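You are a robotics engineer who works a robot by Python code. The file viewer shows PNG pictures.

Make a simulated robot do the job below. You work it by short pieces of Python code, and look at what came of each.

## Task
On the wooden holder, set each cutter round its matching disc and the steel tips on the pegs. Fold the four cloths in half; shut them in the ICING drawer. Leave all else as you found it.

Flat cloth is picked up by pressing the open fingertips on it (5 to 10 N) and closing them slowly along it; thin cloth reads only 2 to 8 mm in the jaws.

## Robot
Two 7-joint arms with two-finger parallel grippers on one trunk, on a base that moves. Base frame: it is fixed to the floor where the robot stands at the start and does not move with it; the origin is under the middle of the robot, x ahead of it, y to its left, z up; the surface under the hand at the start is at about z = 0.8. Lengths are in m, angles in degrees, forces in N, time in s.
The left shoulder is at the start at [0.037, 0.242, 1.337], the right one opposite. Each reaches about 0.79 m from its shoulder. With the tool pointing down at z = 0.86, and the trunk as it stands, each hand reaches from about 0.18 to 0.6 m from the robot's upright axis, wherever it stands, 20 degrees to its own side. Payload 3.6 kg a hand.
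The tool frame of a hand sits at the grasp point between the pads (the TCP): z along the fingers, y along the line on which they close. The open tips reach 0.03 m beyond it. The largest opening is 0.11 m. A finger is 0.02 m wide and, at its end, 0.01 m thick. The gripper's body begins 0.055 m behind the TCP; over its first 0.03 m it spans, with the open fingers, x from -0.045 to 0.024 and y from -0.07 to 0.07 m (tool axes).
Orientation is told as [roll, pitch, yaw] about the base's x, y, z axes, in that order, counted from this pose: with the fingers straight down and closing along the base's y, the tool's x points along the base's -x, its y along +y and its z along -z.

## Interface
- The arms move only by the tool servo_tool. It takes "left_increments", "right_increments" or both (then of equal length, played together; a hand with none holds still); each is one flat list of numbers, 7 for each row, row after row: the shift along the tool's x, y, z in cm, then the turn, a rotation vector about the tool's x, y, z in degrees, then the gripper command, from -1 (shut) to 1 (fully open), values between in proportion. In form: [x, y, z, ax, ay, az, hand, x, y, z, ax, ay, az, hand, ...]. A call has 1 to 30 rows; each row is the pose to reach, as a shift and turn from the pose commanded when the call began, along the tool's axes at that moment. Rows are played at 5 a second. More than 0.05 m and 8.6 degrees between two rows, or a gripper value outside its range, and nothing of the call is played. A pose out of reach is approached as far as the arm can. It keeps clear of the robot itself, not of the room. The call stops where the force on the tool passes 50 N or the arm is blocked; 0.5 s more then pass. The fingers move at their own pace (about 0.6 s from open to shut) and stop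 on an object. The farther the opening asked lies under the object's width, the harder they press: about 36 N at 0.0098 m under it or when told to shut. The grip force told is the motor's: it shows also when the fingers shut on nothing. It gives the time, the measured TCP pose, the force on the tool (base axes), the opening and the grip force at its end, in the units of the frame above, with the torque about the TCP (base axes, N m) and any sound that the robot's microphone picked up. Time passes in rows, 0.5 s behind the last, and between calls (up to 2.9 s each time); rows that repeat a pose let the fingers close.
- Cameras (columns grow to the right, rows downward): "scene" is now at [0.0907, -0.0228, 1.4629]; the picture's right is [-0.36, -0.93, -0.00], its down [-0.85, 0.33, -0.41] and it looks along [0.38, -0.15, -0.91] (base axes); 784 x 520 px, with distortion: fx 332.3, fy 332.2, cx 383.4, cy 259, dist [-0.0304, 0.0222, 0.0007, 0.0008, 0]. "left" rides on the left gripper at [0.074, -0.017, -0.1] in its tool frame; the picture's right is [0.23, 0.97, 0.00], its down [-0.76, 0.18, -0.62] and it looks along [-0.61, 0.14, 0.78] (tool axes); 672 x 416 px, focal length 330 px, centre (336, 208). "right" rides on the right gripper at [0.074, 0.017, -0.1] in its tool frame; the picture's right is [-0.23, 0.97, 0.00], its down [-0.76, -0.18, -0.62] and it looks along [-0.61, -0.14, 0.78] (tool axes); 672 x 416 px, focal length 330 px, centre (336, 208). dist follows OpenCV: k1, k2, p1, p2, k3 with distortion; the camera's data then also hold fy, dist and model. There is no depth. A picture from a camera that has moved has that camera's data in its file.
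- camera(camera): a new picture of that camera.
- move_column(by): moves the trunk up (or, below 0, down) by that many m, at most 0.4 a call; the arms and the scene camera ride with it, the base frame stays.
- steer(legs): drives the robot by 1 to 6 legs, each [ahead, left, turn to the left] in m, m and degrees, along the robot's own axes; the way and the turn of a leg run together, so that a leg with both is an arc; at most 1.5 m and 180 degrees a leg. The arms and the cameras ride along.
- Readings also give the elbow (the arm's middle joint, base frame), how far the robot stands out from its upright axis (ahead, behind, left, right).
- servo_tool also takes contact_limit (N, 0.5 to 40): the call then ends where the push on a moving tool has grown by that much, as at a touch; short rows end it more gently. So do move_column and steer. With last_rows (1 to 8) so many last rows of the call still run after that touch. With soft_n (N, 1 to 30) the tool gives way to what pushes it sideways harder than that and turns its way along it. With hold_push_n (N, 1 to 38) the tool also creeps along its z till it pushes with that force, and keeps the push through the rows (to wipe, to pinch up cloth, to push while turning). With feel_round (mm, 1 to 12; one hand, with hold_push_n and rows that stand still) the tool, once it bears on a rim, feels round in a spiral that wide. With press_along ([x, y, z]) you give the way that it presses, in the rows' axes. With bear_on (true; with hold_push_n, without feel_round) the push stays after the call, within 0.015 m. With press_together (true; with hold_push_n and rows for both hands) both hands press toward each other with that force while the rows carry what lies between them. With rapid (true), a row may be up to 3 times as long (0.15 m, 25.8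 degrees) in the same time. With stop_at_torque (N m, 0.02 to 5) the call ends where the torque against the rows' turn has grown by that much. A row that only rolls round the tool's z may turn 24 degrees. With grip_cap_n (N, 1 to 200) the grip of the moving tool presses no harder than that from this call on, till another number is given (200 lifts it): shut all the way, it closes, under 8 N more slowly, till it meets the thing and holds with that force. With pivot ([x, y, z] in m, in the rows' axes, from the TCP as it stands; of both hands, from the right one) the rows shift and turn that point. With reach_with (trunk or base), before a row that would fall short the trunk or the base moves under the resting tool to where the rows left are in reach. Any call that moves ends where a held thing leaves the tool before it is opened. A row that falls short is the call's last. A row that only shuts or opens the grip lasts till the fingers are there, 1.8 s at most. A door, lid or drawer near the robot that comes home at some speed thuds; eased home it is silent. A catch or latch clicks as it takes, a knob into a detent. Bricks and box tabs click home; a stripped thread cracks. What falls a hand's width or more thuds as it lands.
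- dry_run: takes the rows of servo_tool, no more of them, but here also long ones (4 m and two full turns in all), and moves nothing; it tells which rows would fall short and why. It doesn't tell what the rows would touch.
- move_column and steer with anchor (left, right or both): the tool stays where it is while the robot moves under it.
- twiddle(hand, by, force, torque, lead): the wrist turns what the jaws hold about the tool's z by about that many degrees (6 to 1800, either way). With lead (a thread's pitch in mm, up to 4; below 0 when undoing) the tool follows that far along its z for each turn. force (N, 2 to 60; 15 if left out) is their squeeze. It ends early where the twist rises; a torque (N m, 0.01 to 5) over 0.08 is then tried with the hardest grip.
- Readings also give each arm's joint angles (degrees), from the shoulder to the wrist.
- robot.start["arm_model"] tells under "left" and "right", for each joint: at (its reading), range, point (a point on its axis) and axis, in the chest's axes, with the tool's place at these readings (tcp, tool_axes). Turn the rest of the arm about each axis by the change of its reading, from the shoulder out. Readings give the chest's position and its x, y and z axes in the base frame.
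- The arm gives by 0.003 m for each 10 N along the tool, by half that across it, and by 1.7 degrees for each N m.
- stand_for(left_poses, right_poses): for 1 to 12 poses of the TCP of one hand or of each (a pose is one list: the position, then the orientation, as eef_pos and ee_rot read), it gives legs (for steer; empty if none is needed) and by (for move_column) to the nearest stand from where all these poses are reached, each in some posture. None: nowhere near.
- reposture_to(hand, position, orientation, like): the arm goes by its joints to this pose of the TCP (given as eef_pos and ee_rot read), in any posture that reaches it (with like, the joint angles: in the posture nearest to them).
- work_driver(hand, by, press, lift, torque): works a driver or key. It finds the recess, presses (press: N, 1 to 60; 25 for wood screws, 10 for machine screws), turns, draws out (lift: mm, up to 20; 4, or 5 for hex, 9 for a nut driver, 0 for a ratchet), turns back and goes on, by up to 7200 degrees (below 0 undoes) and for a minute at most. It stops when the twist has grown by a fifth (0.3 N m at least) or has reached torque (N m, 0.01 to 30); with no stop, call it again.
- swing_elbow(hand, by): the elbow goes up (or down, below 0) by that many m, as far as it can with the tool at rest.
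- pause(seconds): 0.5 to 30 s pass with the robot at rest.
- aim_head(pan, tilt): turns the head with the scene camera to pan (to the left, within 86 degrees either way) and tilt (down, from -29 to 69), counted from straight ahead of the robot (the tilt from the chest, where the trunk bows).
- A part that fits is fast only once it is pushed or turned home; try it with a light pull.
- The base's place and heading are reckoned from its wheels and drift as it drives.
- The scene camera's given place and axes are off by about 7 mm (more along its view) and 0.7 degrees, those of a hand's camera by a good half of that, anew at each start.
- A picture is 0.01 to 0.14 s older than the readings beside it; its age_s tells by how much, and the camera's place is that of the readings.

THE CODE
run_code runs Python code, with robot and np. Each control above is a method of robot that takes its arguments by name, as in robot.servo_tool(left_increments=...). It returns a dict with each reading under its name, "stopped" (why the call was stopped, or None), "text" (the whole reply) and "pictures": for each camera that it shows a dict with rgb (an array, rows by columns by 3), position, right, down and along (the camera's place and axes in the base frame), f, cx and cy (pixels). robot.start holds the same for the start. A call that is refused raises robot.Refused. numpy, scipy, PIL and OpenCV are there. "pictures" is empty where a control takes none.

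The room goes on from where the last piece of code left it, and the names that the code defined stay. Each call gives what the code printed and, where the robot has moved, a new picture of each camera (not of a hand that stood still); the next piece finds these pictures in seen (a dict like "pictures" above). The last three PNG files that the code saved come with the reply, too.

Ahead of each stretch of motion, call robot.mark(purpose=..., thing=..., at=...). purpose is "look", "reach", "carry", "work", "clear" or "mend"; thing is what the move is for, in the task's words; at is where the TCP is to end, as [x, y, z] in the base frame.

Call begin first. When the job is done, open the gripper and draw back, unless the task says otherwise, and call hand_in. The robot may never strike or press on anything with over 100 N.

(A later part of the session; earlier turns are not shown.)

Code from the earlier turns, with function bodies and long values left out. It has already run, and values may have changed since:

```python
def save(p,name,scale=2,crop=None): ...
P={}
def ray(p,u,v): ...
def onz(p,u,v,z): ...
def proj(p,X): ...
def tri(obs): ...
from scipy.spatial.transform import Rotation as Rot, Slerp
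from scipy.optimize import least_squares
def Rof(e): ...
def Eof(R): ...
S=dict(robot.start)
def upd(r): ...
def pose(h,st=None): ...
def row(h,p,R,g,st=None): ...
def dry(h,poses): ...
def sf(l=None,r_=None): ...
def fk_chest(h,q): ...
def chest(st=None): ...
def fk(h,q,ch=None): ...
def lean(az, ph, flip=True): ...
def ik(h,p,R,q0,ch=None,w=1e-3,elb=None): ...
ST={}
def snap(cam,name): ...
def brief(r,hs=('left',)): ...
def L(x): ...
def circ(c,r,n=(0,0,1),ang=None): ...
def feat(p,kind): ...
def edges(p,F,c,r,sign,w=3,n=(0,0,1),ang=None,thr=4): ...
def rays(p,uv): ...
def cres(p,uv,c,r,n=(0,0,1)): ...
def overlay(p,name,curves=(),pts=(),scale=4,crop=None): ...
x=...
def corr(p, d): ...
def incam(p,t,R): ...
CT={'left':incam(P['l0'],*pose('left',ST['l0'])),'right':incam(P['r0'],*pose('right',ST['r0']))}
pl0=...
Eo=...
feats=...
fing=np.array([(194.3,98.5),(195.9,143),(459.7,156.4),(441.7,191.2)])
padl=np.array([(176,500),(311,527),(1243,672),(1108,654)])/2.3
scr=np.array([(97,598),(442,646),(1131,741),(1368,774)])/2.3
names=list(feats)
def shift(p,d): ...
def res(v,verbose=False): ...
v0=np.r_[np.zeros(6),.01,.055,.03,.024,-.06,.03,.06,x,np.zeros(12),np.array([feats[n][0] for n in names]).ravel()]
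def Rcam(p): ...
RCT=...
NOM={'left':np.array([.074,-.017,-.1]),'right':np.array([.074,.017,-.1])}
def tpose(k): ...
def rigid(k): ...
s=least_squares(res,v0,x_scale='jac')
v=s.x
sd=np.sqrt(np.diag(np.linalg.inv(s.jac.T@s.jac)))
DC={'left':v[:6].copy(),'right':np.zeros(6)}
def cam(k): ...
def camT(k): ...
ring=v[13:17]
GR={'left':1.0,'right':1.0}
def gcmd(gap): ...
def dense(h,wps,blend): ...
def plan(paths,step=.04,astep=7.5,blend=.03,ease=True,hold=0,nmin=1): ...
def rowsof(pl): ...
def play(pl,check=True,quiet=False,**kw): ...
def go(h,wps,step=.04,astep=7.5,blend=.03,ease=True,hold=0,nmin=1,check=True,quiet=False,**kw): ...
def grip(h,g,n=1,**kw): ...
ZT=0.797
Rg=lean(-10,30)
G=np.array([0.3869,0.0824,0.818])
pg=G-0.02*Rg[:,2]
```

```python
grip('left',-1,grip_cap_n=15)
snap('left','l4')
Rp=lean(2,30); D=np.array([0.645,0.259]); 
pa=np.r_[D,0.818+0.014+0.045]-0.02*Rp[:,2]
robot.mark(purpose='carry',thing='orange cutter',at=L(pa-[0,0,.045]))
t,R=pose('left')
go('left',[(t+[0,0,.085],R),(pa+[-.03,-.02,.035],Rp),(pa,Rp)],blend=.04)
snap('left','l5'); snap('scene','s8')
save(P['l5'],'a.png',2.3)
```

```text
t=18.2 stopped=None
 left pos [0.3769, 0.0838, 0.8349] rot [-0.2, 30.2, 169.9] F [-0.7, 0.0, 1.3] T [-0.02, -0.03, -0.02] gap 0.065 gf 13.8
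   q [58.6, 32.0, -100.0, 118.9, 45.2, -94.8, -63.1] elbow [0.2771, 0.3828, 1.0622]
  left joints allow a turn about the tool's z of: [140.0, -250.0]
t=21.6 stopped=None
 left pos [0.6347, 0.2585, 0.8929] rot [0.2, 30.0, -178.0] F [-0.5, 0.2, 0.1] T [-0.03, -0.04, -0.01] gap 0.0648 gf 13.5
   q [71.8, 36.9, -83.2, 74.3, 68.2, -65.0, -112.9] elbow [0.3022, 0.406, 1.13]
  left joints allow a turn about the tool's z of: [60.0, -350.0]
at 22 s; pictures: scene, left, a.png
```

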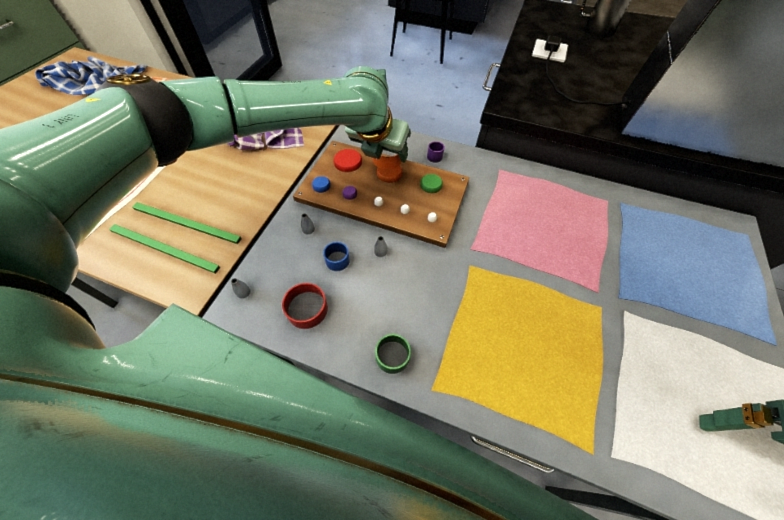

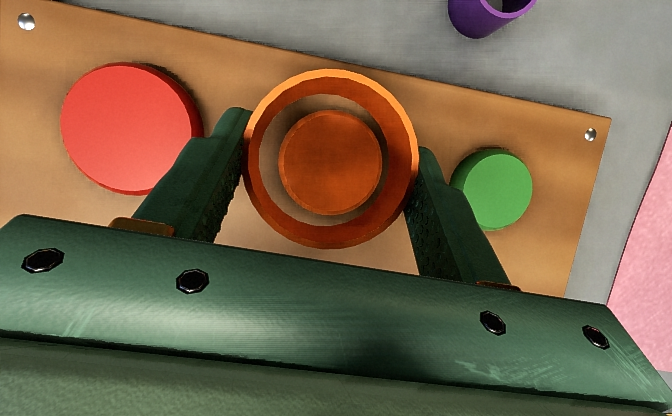

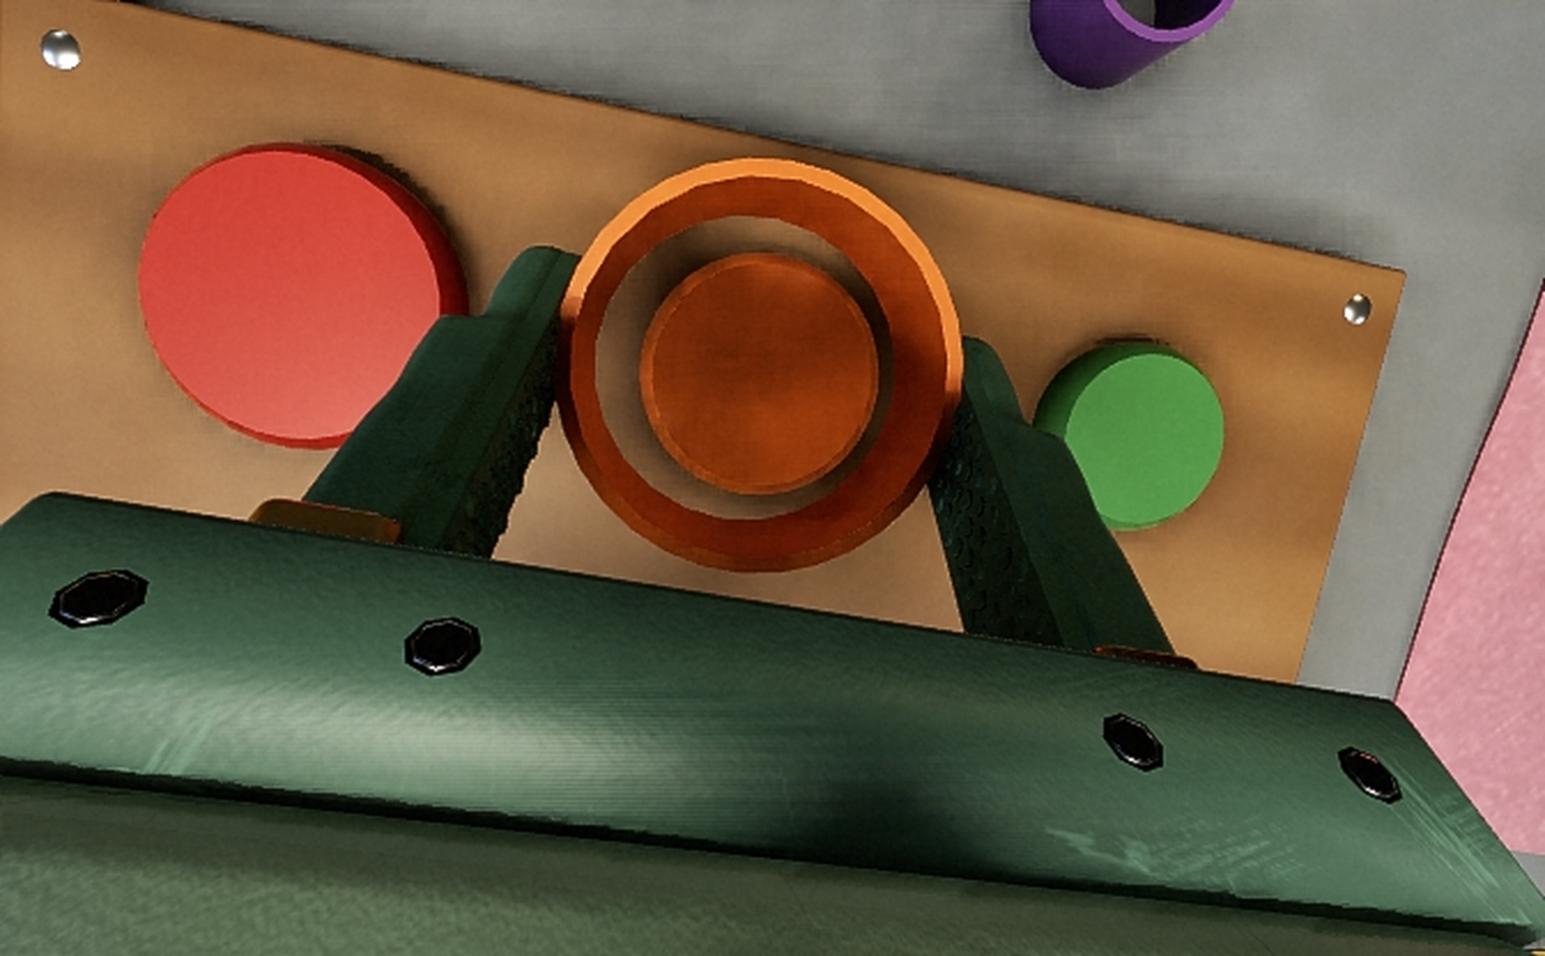

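```python
def ptsfit(p,uv,z,r=None):
    uv=np.array(uv,float); X=np.array([onz(p,u,v_,z) for u,v_ in uv])
    if r is None:
        s=least_squares(lambda x:np.linalg.norm(X[:,:2]-x[:2],axis=1)-x[2],np.r_[X[:,:2].mean(0),.02]); return np.r_[s.x[:2],z],s.x[2]
    s=least_squares(lambda x:np.linalg.norm(X[:,:2]-x[:2],axis=1)-r,X[:,:2].mean(0)); return np.r_[s.x[:2],z],r
def fitc(p,F,c,r,sign,free='xyr',ws=(4,2,1.5),ang=None,thr=3):
    c=np.array(c,float)
    for w in ws:
        E=edges(p,F,c,r,sign,w,ang=ang,thr=thr)
        def un(x):
            if free=='xyr': return np.r_[x[:2],c[2]],x[2]
            if free=='xyz': return x[:3],r
            return np.r_[x[:2],c[2]],r
        x0={'xyr':np.r_[c[:2],r],'xyz':c,'xy':c[:2]}[free]
        s=least_squares(lambda x:cres(p,E,*un(x)),x0,loss='soft_l1',f_scale=.3,x_scale=.001); c,r=un(s.x)
    return c,r,len(E),float(np.median(np.abs(s.fun))),E
p=cam('l5'); t,R=tpose('l5')
t3,R3=tpose('l3'); c0_=t+R@(R3.T@(ring[:3]-t3))
top=fitc(p,feat(p,'orange'),c0_,.0329,1,'xyz'); print('top',top[:4])
bot=fitc(p,feat(p,'orange'),top[0]-[0,0,.031],.030,-1,'xyz'); print('bot',bot[:4])
c,r_=ptsfit(p,np.array([(760,252),(879,372),(757,494),(640,372)])/2.3,.82)
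dsc=fitc(p,feat(p,'orange'),c,r_,1); print('disc',dsc[:4])
overlay(p,'a.png',[circ(*top[:2]),circ(*bot[:2]),circ(*dsc[:2])],[],6,(230,55,440,260))
c,r_=ptsfit(p,np.array([(290,152),(440,300),(300,438),(140,285),(190,178),(400,205)])/2.3,.822); print('red',c,r_)
c,r_=ptsfit(p,np.array([(1150,351),(1224,430),(1125,522),(1066,420),(1095,370)])/2.3,.822); print('green',c,r_)
print('screws',onz(p,60/2.3,50/2.3,.811),onz(p,1357/2.3,309/2.3,.811))
c,r_=ptsfit(p,np.array([(1031,20),(1040,55),(1065,80),(1100,88),(1135,78)])/2.3,ZT); print('purple',c,r_)
```

```text
top (array([0.6446, 0.2585, 0.886 ]), 0.0329, 80, 0.18162266101476648)
bot (array([0.6442, 0.2585, 0.8557]), 0.03, 90, 0.12584520435293542)
disc (array([0.644, 0.252, 0.82 ]), np.float64(0.02952526091789797), 90, 0.08831092995928463)
red [0.6373 0.3591 0.822 ] 0.031561494902433665
green [0.6513 0.1504 0.822 ] 0.022670683662428064
screws [0.6787 0.4189 0.811 ] [0.7002 0.0921 0.811 ]
purple [0.7606 0.1821 0.797 ] 0.01987856201987291
at 22 s; pictures: a.png
```

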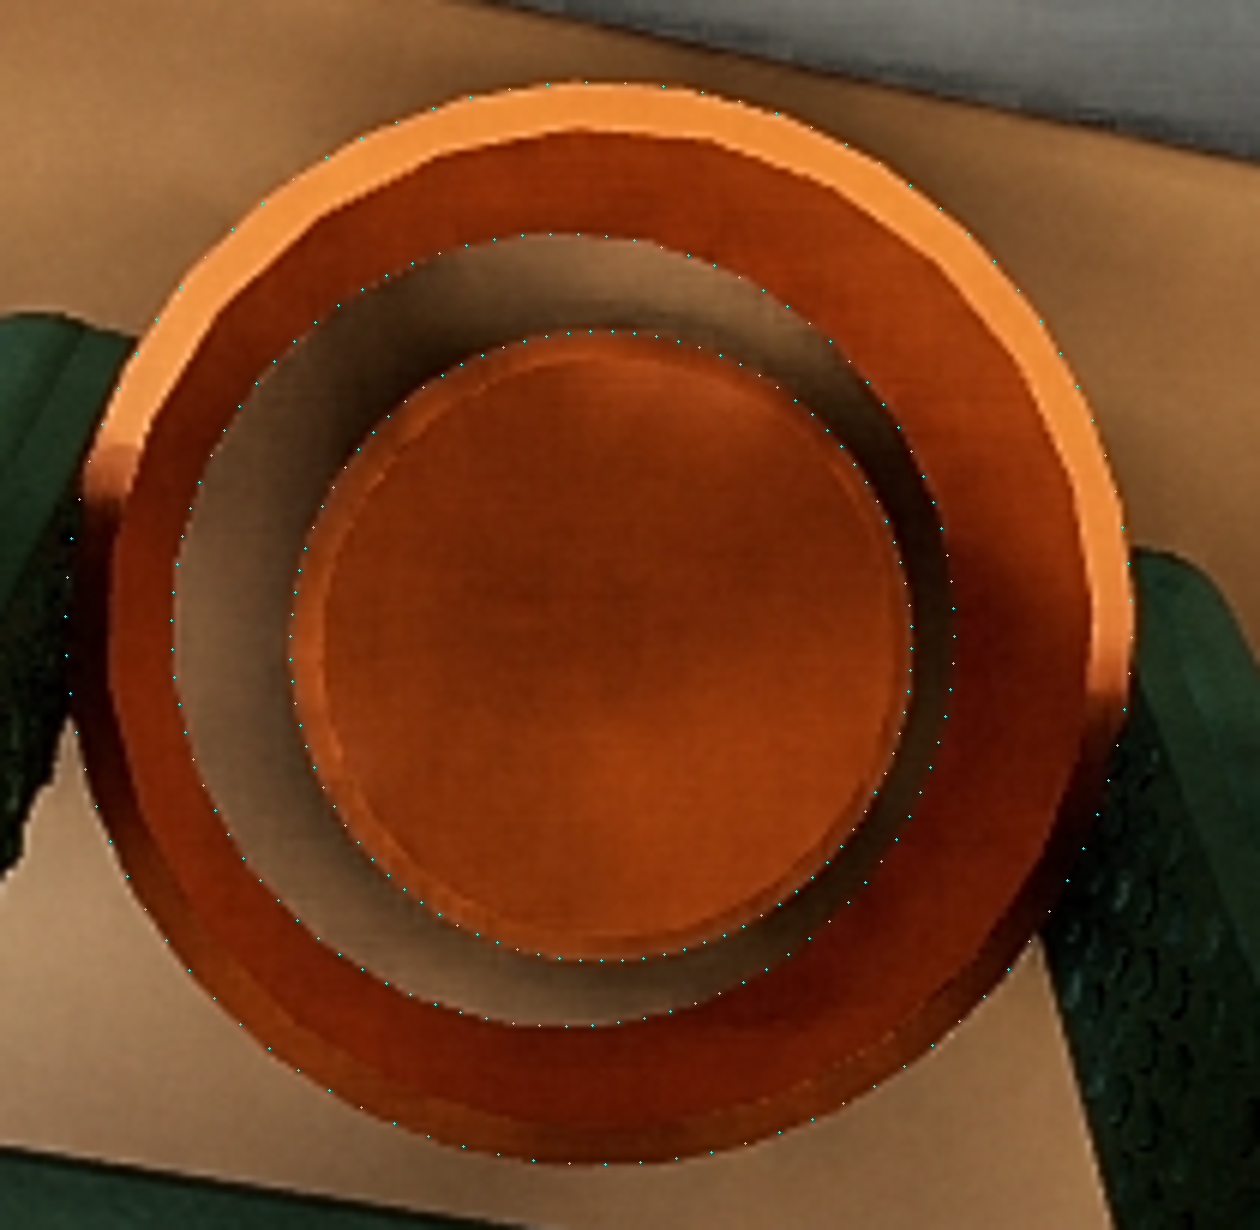

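```python
t,R=pose('left')
d=np.r_[dsc[0][:2]-bot[0][:2],0.834-bot[0][2]]
go('left',[(t+d,R)],step=.015)
snap('left','l6'); p=cam('l6'); t6,R6=tpose('l6'); t5,R5=tpose('l5')
bot6=fitc(p,feat(p,'orange'),t6+R6@(R5.T@(bot[0]-t5)),.030,-1,'xyz',ws=(2,1.5)); print('bot',bot6[:4])
dsc6=fitc(p,feat(p,'orange'),dsc[0],dsc[1],1,ws=(2.5,1.5)); print('disc',dsc6[:4])
s=least_squares(lambda x:np.r_[cres(cam('l5'),dsc[4],x[:3],x[3]),cres(p,dsc6[4],x[:3],x[3])],np.r_[dsc[0],dsc[1]],loss='soft_l1',f_scale=.3,x_scale=.001); print(s.x,np.median(abs(s.fun)))
overlay(p,'a.png',[circ(*bot6[:2]),circ(*dsc6[:2])],[],6,(230,55,440,260))
```

```text
t=22.8 stopped=None
 left pos [0.6347, 0.2518, 0.8715] rot [0.1, 30.0, -178.1] F [0.0, 0.4, -0.2] T [-0.04, -0.02, -0.03] gap 0.0648 gf 13.3
   q [70.0, 34.9, -83.7, 71.5, 65.9, -62.5, -113.0] elbow [0.304, 0.3958, 1.119]
  left joints allow a turn about the tool's z of: [60.0, -350.0]
bot (array([0.6442, 0.2518, 0.8343]), 0.03, 81, 0.1513692510445329)
disc (array([0.6441, 0.2522, 0.82  ]), np.float64(0.029565090168895195), 90, 0.13350770510355625)
[0.6441 0.2524 0.8238 0.0289] 0.13718559280764187
at 23 s; pictures: scene, left, a.png
```

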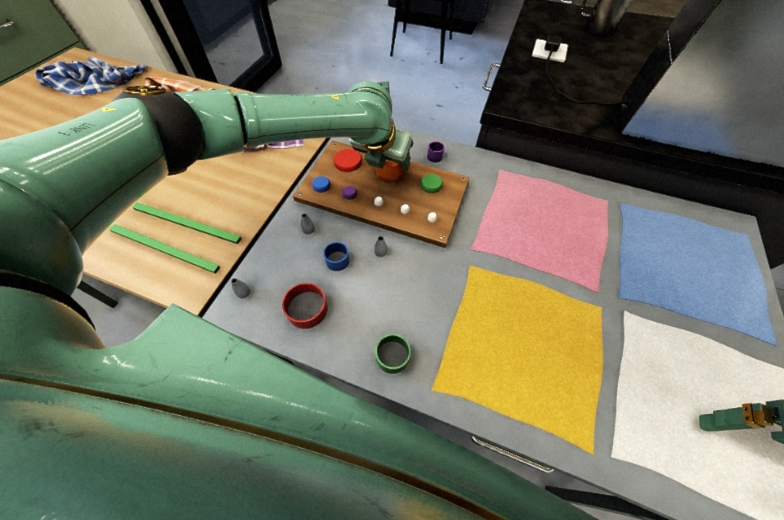

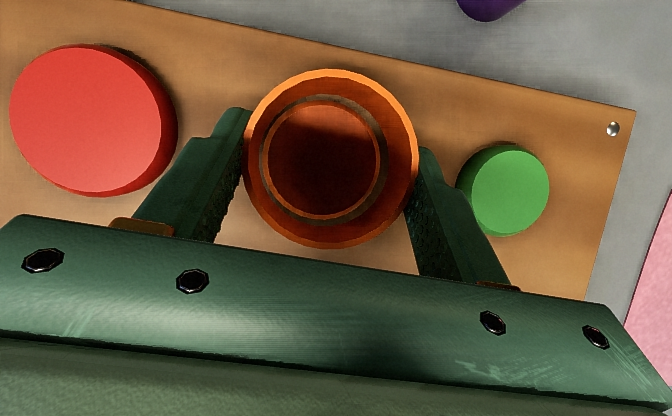

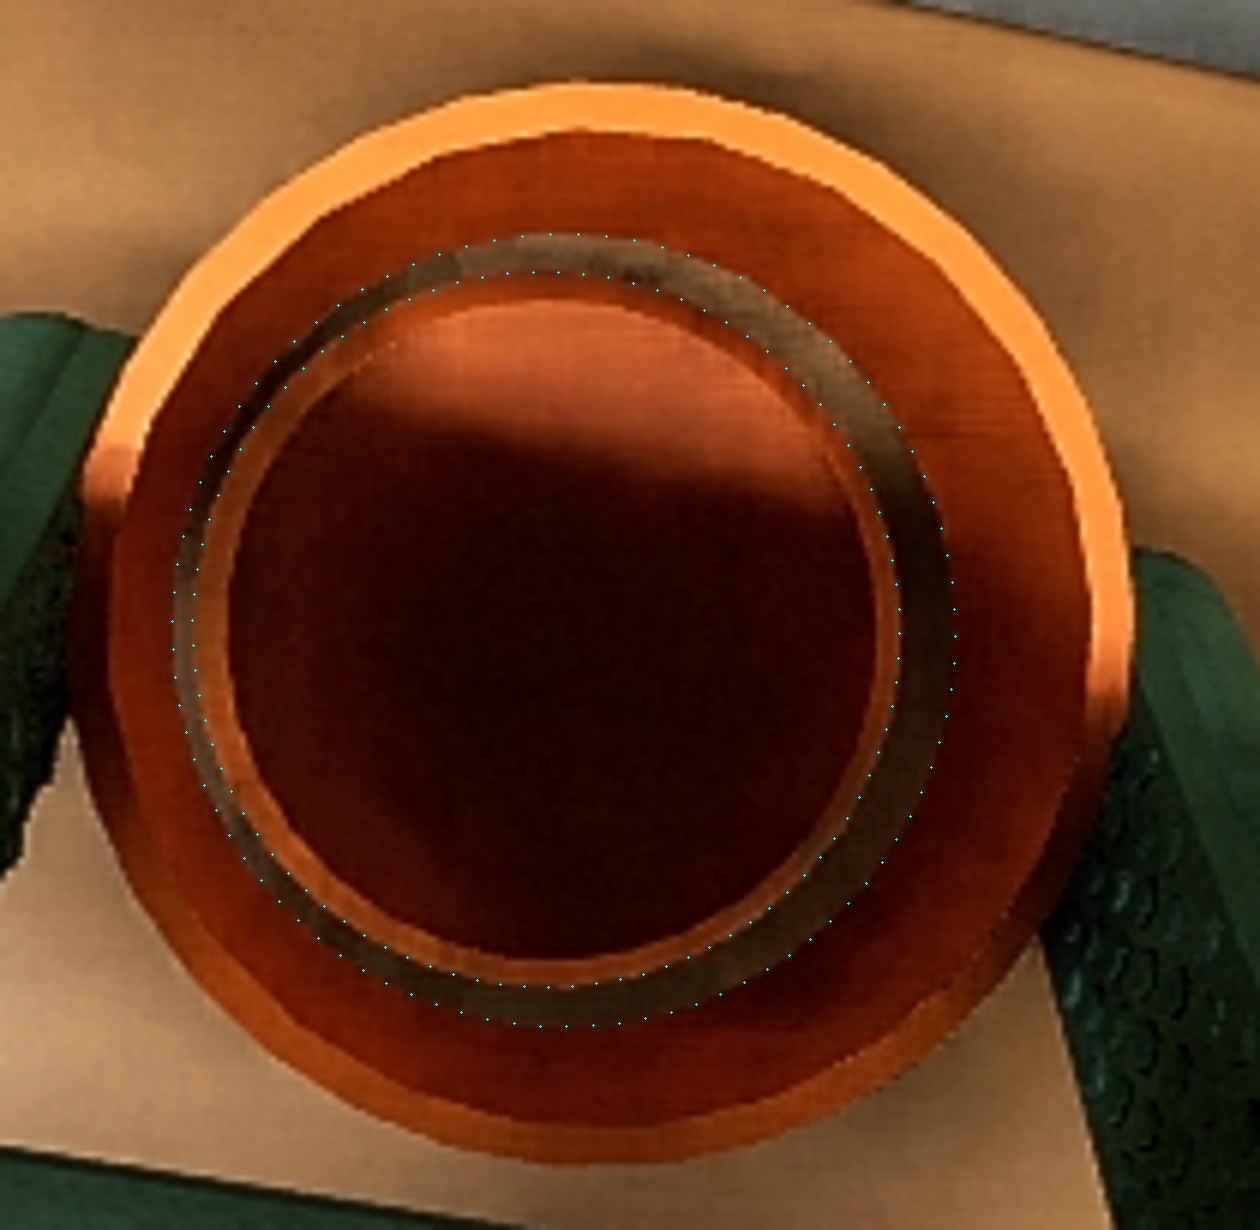

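```python
t,R=pose('left')
go('left',[(t+[0,.0006,-.006],R),(t+[0,.0006,-.027],R)],step=.004,ease=False,contact_limit=5)
snap('left','l7'); p=cam('l7'); t7,R7=tpose('l7')
top7=fitc(p,feat(p,'orange'),t7+R7@(R5.T@(top[0]-t5)),.0329,1,'xyz',ws=(2,1.5)); print('top',top7[:4])
overlay(p,'a.png',[circ(*top7[:2])],[],2.3)
```

```text
t=24.7 stopped=stopped in row 7 (left hand): the force on the tool changed by as much as was asked; the commanded pose now lies on the row's line, as far along as the tool got
 left pos [0.6345, 0.2521, 0.8521] rot [0.1, 30.1, -178.1] F [-0.2, -0.1, 2.0] T [0.07, -0.09, 0.01] gap 0.0648 gf 12.9
   q [68.2, 33.5, -83.9, 68.5, 63.9, -59.5, -114.1] elbow [0.3041, 0.39, 1.11]
  left joints allow a turn about the tool's z of: [60.0, -360.0] | stopped in row 7 (left hand): the force on the tool changed by as much as was asked; the commanded pose now lies on the row's line, as far along as the tool got
top (array([0.6443, 0.2521, 0.8456]), 0.0329, 88, 0.11164788814312226)
at 25 s; pictures: scene, left, a.png
```

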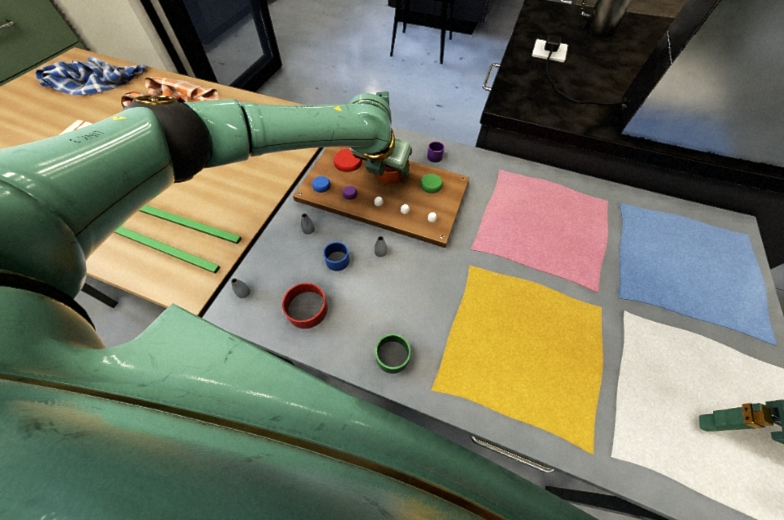

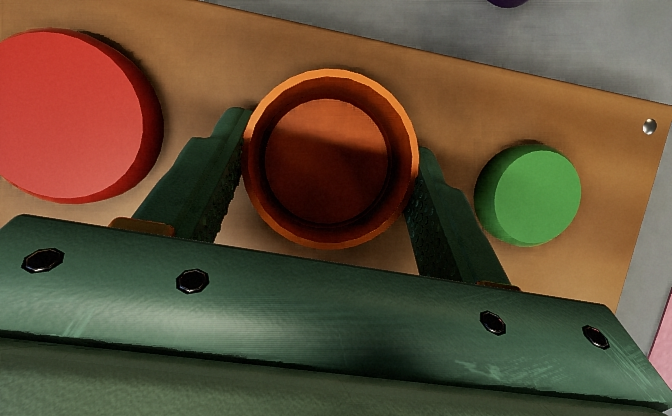

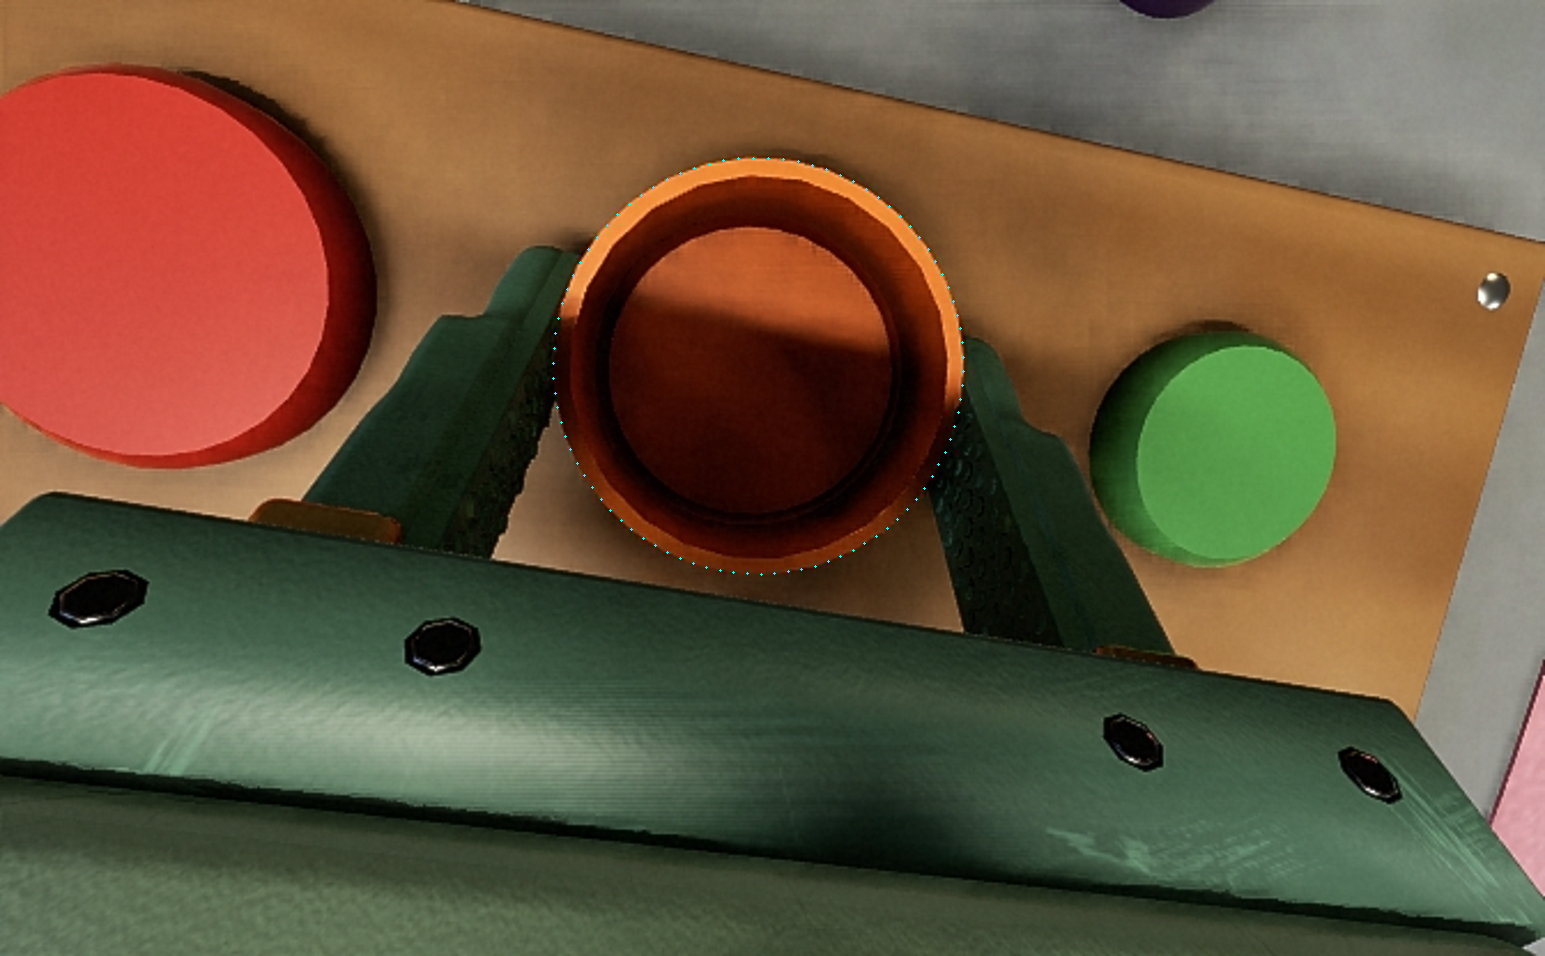

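```python
print('screw',tri([(cam('l5'),1357/2.3,309/2.3),(cam('l7'),1493/2.3,291/2.3)]))
def multi(ks,kind,c,r,sign,ang=None,ws=(3,2,1.5),thr=1.5):
    x=np.r_[c,r]
    for w in ws:
        E={k:edges(cam(k),feat(P[k],kind),x[:3],x[3],sign,w,ang=ang,thr=thr) for k in ks}
        s=least_squares(lambda x:np.concatenate([cres(cam(k),E[k],x[:3],x[3]) for k in ks]),x,loss='soft_l1',f_scale=.3,x_scale=.001); x=s.x
    return x,[len(e) for e in E.values()],float(np.median(abs(s.fun)))
def twov(obs,z0=.82):
    c,r_=ptsfit(cam(obs[0][0]),np.array(obs[0][1])/2.3,z0)
    s=least_squares(lambda x:np.concatenate([cres(cam(k),np.array(u)/2.3,x[:3],x[3]) for k,u in obs]),np.r_[c,r_],x_scale=.001); return s.x,np.std(s.fun)
g0,e=twov([('l5',[(1150,351),(1224,430),(1125,522),(1066,420),(1095,370)]),('l7',[(1250,345),(1336,440),(1225,560),(1137,460),(1175,378)])]); print(g0,e)
print('green top',multi(['l5','l6','l7'],'lum',g0[:3],g0[3],0,ang=np.arange(20,160,4),ws=(2,1.5)))
r0_,e=twov([('l5',[(290,152),(440,300),(300,438),(140,285),(190,178),(400,205)]),('l7',[(110,74),(329,285),(150,455),(260,140),(270,410)])]); print(r0_,e)
print('red base',twov([('l5',[(468,300),(440,215),(380,162),(300,448)]),('l7',[(376,290),(335,160),(250,92),(170,468),(310,420)])]))
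print('green base',twov([('l5',[(1036,420),(1060,372),(1100,348)]),('l7',[(1090,455),(1120,375),(1170,340),(1120,535),(1190,567)])]))
save(P['s8'],'a.png',5,crop=(215,125,485,385))
```

```text
screw (array([0.6991, 0.0949, 0.8141]), [np.float64(0.2), np.float64(0.2)])
[0.6505 0.1563 0.8311 0.0212] 0.8954001582179255
green top (array([0.6504, 0.1541, 0.8288, 0.0216]), [22, 32, 35], 0.16318802216053796)
[0.6373 0.3577 0.8253 0.0309] 0.507534199454019
red base (array([0.6381, 0.3608, 0.8115, 0.0364]), np.float64(0.9032054214182014))
green base (array([0.6502, 0.1506, 0.8134, 0.0261]), np.float64(0.4810344708346999))
at 25 s; pictures: a.png
```

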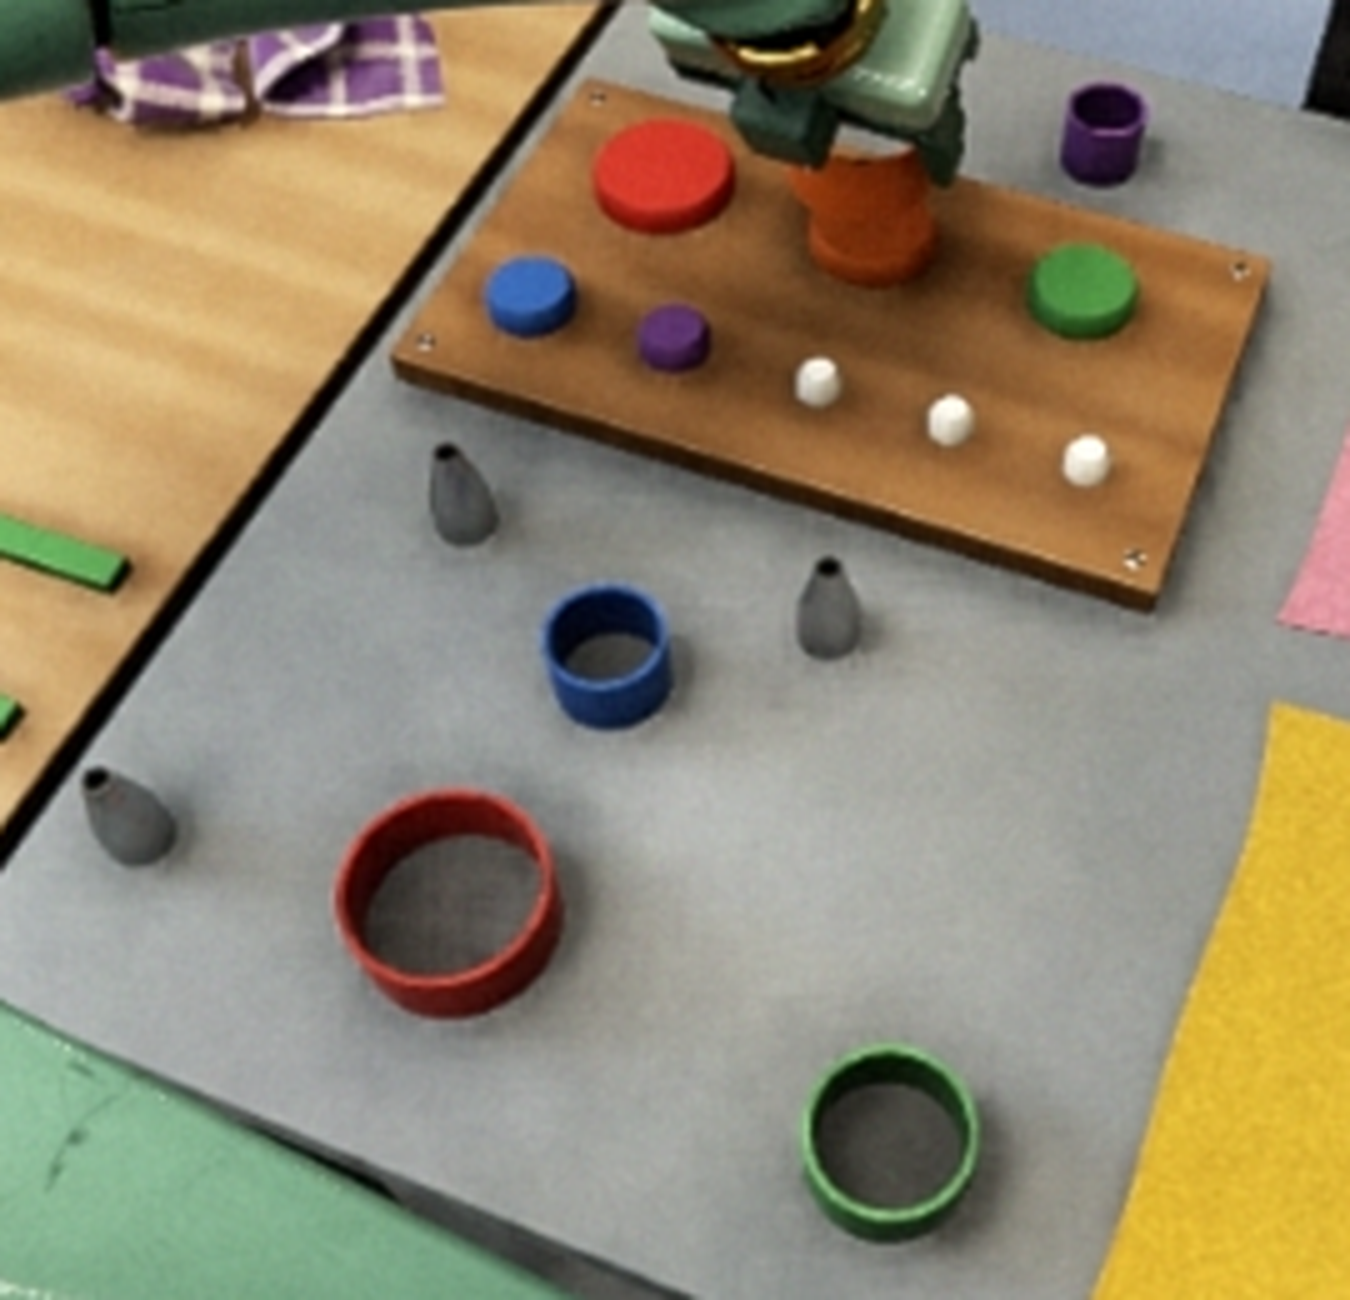

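```python
def s8uv(u,v_): return np.array([215+u/5,125+v_/5])
cal=[((1134,559),(0.5263,0.082,0.812)),((1240,268),(0.6991,0.0949,0.814)),((597,97),onz(cam('l5'),60/2.3,50/2.3,.814)),((1273,702),(0.4954,0.0108,0.797)),((1279,620),(0.5323,0.0201,.797)),
 ((828,566),(0.4508,0.1845,0.840)),((1152,610),(0.5134,0.0685,0.797)),((1083,282),(0.6505,0.154,0.828)),((665,168),(0.6373,0.3577,0.826))]
extra=[('s6',(220+790/4,140+640/4),ring[:3]),('s6',(430.5,386),onz(cam('l1'),1384/2.3,652/2.3,.797)*0+[np.nan]*3)]
yr=onz(cam('l1'),1432/2.3,141/2.3,.797); ynr=onz(cam('l1'),1384/2.3,652/2.3,.797); print(yr,ynr)
def rs(d):
    o=[(proj(corr(P['s8'],d),X)[0]-s8uv(*uv))/.6 for uv,X in cal]
    o.append((proj(corr(P['s6'],d),ring[:3])[0]-[220+790/4,140+640/4])/.6)
    o.append((proj(corr(P['s6'],d),yr)[0]-[576.5,315])/1.); o.append((proj(corr(P['s6'],d),ynr)[0]-[564.5,438.5])/1.)
    return np.concatenate(o+[d[:3]/[.006,.006,.012],d[3:]/.6])
s=least_squares(rs,np.zeros(6),x_scale='jac'); DS=s.x; print(DS,s.fun.round(1))
def sc(k): return corr(P[k],DS)
p=sc('s8')
RING={}
for n,pts in dict(red=[(452,789),(556,885),(440,985),(334,895)],green=[(890,1042),(981,1130),(888,1218),(800,1133)],blue=[(608,585),(670,635),(605,688),(542,637)],purple=[(1107,84),(1148,108),(1105,135),(1065,110)]).items():
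    RING[n]=ptsfit(p,[s8uv(*a) for a in pts],.828); print(n,RING[n])
DISC={n:onz(p,*s8uv(*uv),.826) for n,uv in dict(red=(665,168),green=(1083,282),blue=(530,285),purple=(674,328)).items()}; print(DISC)
TIP={n:onz(p,*s8uv(*uv),.84) for n,uv in dict(A=(828,566),B=(446,452),C=(96,779)).items()}; print(TIP)
print([onz(p,*s8uv(*uv),.797) for uv in [(828,628),(464,515),(140,833)]])
PEG=[onz(p,*s8uv(*uv),.814) for uv in [(818,390),(950,427),(1085,468)]]; print(PEG)
```

```text
[ 0.5105 -0.2371  0.797 ] [ 0.2589 -0.2528  0.797 ]
[ 0.0025  0.0111  0.0017 -0.4159  0.0503  0.0821] [ 0.6 -0.1 -1.2 -0.1  1.1  0.6  0.2 -0.7 -0.2  0.4  0.3  1.4 -0.3  1.5
 -0.4 -2.1 -0.3 -0.9  0.7 -0.3 -0.7  0.2 -0.1  0.5  0.4  1.9  0.1 -0.7
  0.1  0.1]
red (array([0.2798, 0.2534, 0.828 ]), np.float64(0.038309744521236914))
green (array([0.2671, 0.0764, 0.828 ]), np.float64(0.029066117254784925))
blue (array([0.3947, 0.2528, 0.828 ]), np.float64(0.02408462380025793))
purple (array([0.7596, 0.182 , 0.828 ]), np.float64(0.019245385785679713))
{'red': array([0.636 , 0.3564, 0.826 ]), 'green': array([0.6492, 0.1526, 0.826 ]), 'blue': array([0.5441, 0.3754, 0.826 ]), 'purple': array([0.5481, 0.3049, 0.826 ])}
{'A': array([0.4524, 0.1856, 0.84  ]), 'B': array([0.4386, 0.3497, 0.84  ]), 'C': array([0.258 , 0.3841, 0.84  ])}
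[array([0.4518, 0.1857, 0.797 ]), array([0.4386, 0.3509, 0.797 ]), array([0.2578, 0.3836, 0.797 ])]
[array([0.5518, 0.2372, 0.814 ]), array([0.5567, 0.1771, 0.814 ]), array([0.5601, 0.1169, 0.814 ])]
at 25 s; pictures: none, as the robot has not moved
```

```python
def graspose(xy,az,ph=30,zg=.818,dep=.02):
    R=lean(az,ph); return np.r_[xy[:2],zg]-dep*R[:,2],R
for n,azs in (('green',(-20,-35,-50,-65)),('red',(0,-30,-50,-70,40))):
  for az in azs:
    pg,Rg=graspose(RING[n][0],az); t,R=pose('left')
    pl=plan({'left':[(t+[0,0,.06],R),(pg+[0.03,0,.09],Rg),(pg,Rg)]})
    q,e,a,el=ik('left',pg,Rg,S['left_joint angles'],elb=1.1)
    print(n,az,len(pl['left']),robot.dry_run(**rowsof(pl))['text'][:260],q.round(0),el.round(2))
```

```text
green -20 15 left hand would fall short: row 12, 13, 14, 15 (row 12: the arm would meet the robot's body; short by 0.011 m and 1.0 degrees; the last pose is in reach with the trunk moved by 0.05 m; with reach_with the robot looks for a place from which the rows are in reac [  72.   22. -131.  133.   41. -103.  -35.] [0.32 0.34 1.1 ]
green -35 15 every row is in reach [  70.   31. -128.  134.   31.  -89.  -61.] [0.3  0.38 1.1 ]
green -50 15 every row is in reach [  67.   39. -123.  134.   28.  -73.  -89.] [0.28 0.42 1.1 ]
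green -65 15 every row is in reach [  64.   44. -116.  132.   33.  -60. -118.] [0.26 0.44 1.1 ]
red 0 14 left hand would fall short: row 10, 11, 12 (row 10: joint 4 at its end (1 is at the shoulder); short by 0.017 m and 0.0 degrees; another posture of the arm reaches the last pose; with reach_with the robot looks for a place from which the rows are in reach) [ 29.  67. -87. 139.  21. -86. -65.] [0.12 0.52 1.1 ]
red -30 14 left hand would fall short: row 11 (row 11: joint 4 at its end (1 is at the shoulder); short by 0.024 m and 2.0 degrees; another posture of the arm reaches the last pose; with reach_with the robot looks for a place from which the rows are in reach) [ -14.   69.  -35.  136.   29.  -56. -127.] [0.04 0.53 1.11]
red -50 14 every row is in reach [ -21.   67.  -21.  132.   53.  -50. -168.] [0.02 0.52 1.11]
red -70 15 left hand would fall short: row 13, 14, 15 (row 13: joint 6, 7 at its end (1 is at the shoulder); short by 0.026 m and 0.0 degrees; another posture of the arm reaches the last pose; with reach_with the robot looks for a place from which the rows are in reach) [  93.   73. -145.  127.   48.  -21. -170.] [0.16 0.54 1.21]
red 40 14 left hand would fall short: row 11 (row 11: joint 4 at its end (1 is at the shoulder); short by 0.008 m and 1.0 degrees; another posture of the arm reaches the last pose; with reach_with the robot looks for a place from which the rows are in reach) [  62.   48. -117.  136.   58. -123.    5.] [0.24 0.46 1.1 ]
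at 25 s; pictures: scene
```

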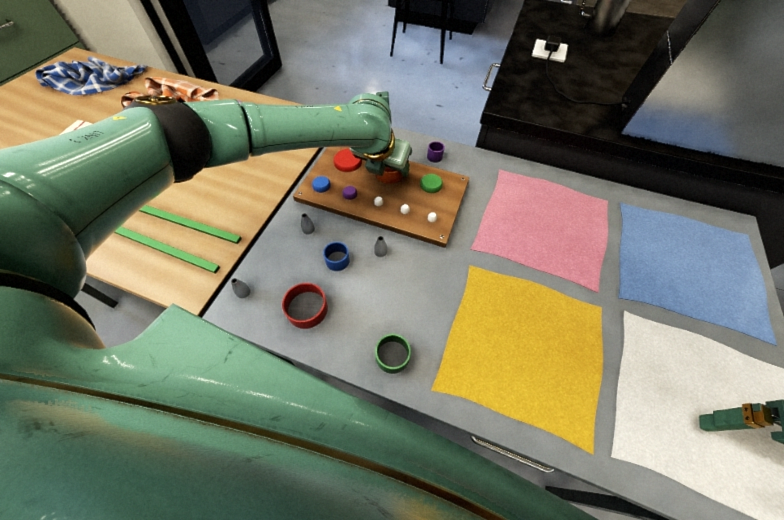

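```python
t,R=pose('left')
robot.mark(purpose='clear',thing='orange cutter',at=L(t+[0,0,.05]))
grip('left',gcmd(.082))
pg,Rg=graspose(RING['green'][0],-50)
robot.mark(purpose='reach',thing='green cutter',at=L(pg))
go('left',[(t+[0,0,.065],R),(pg+[0.03,0,.08],Rg),(pg+[0,0,.04],Rg)],blend=.035)
snap('left','l8'); snap('scene','s9')
p=cam('l8'); f=fitc(p,feat(p,'green'),RING['green'][0],.028,1,'xyr',ws=(8,3,1.5),thr=1.5); print(f[:4])
overlay(p,'a.png',[circ(*f[:2])],[],2.3); save(P['s9'],'b.png',5,crop=(285,125,485,255))
```

```text
t=26.0 stopped=None
 left pos [0.6348, 0.2532, 0.8524] rot [0.1, 30.1, -178.1] F [0.0, 0.2, 0.3] T [-0.04, -0.01, -0.02] gap 0.0819 gf 0.0
   q [68.3, 33.5, -83.9, 68.5, 63.9, -59.5, -114.3] elbow [0.303, 0.3899, 1.11]
  left joints allow a turn about the tool's z of: [60.0, -360.0]
t=29.1 stopped=None
 left pos [0.2609, 0.0827, 0.8764] rot [0.1, 29.9, 130.4] F [-0.7, 0.4, 0.0] T [-0.06, -0.07, -0.01] gap 0.0819 gf 0.1
   q [51.5, 45.1, -99.8, 141.1, 39.0, -84.4, -102.4] elbow [0.226, 0.442, 1.0639]
  left joints allow a turn about the tool's z of: [110.0, -310.0]
(array([0.2666, 0.0754, 0.828 ]), np.float64(0.028555379855465142), 90, 0.07898180098144285)
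at 29 s; pictures: scene, left, a.png, b.png
```

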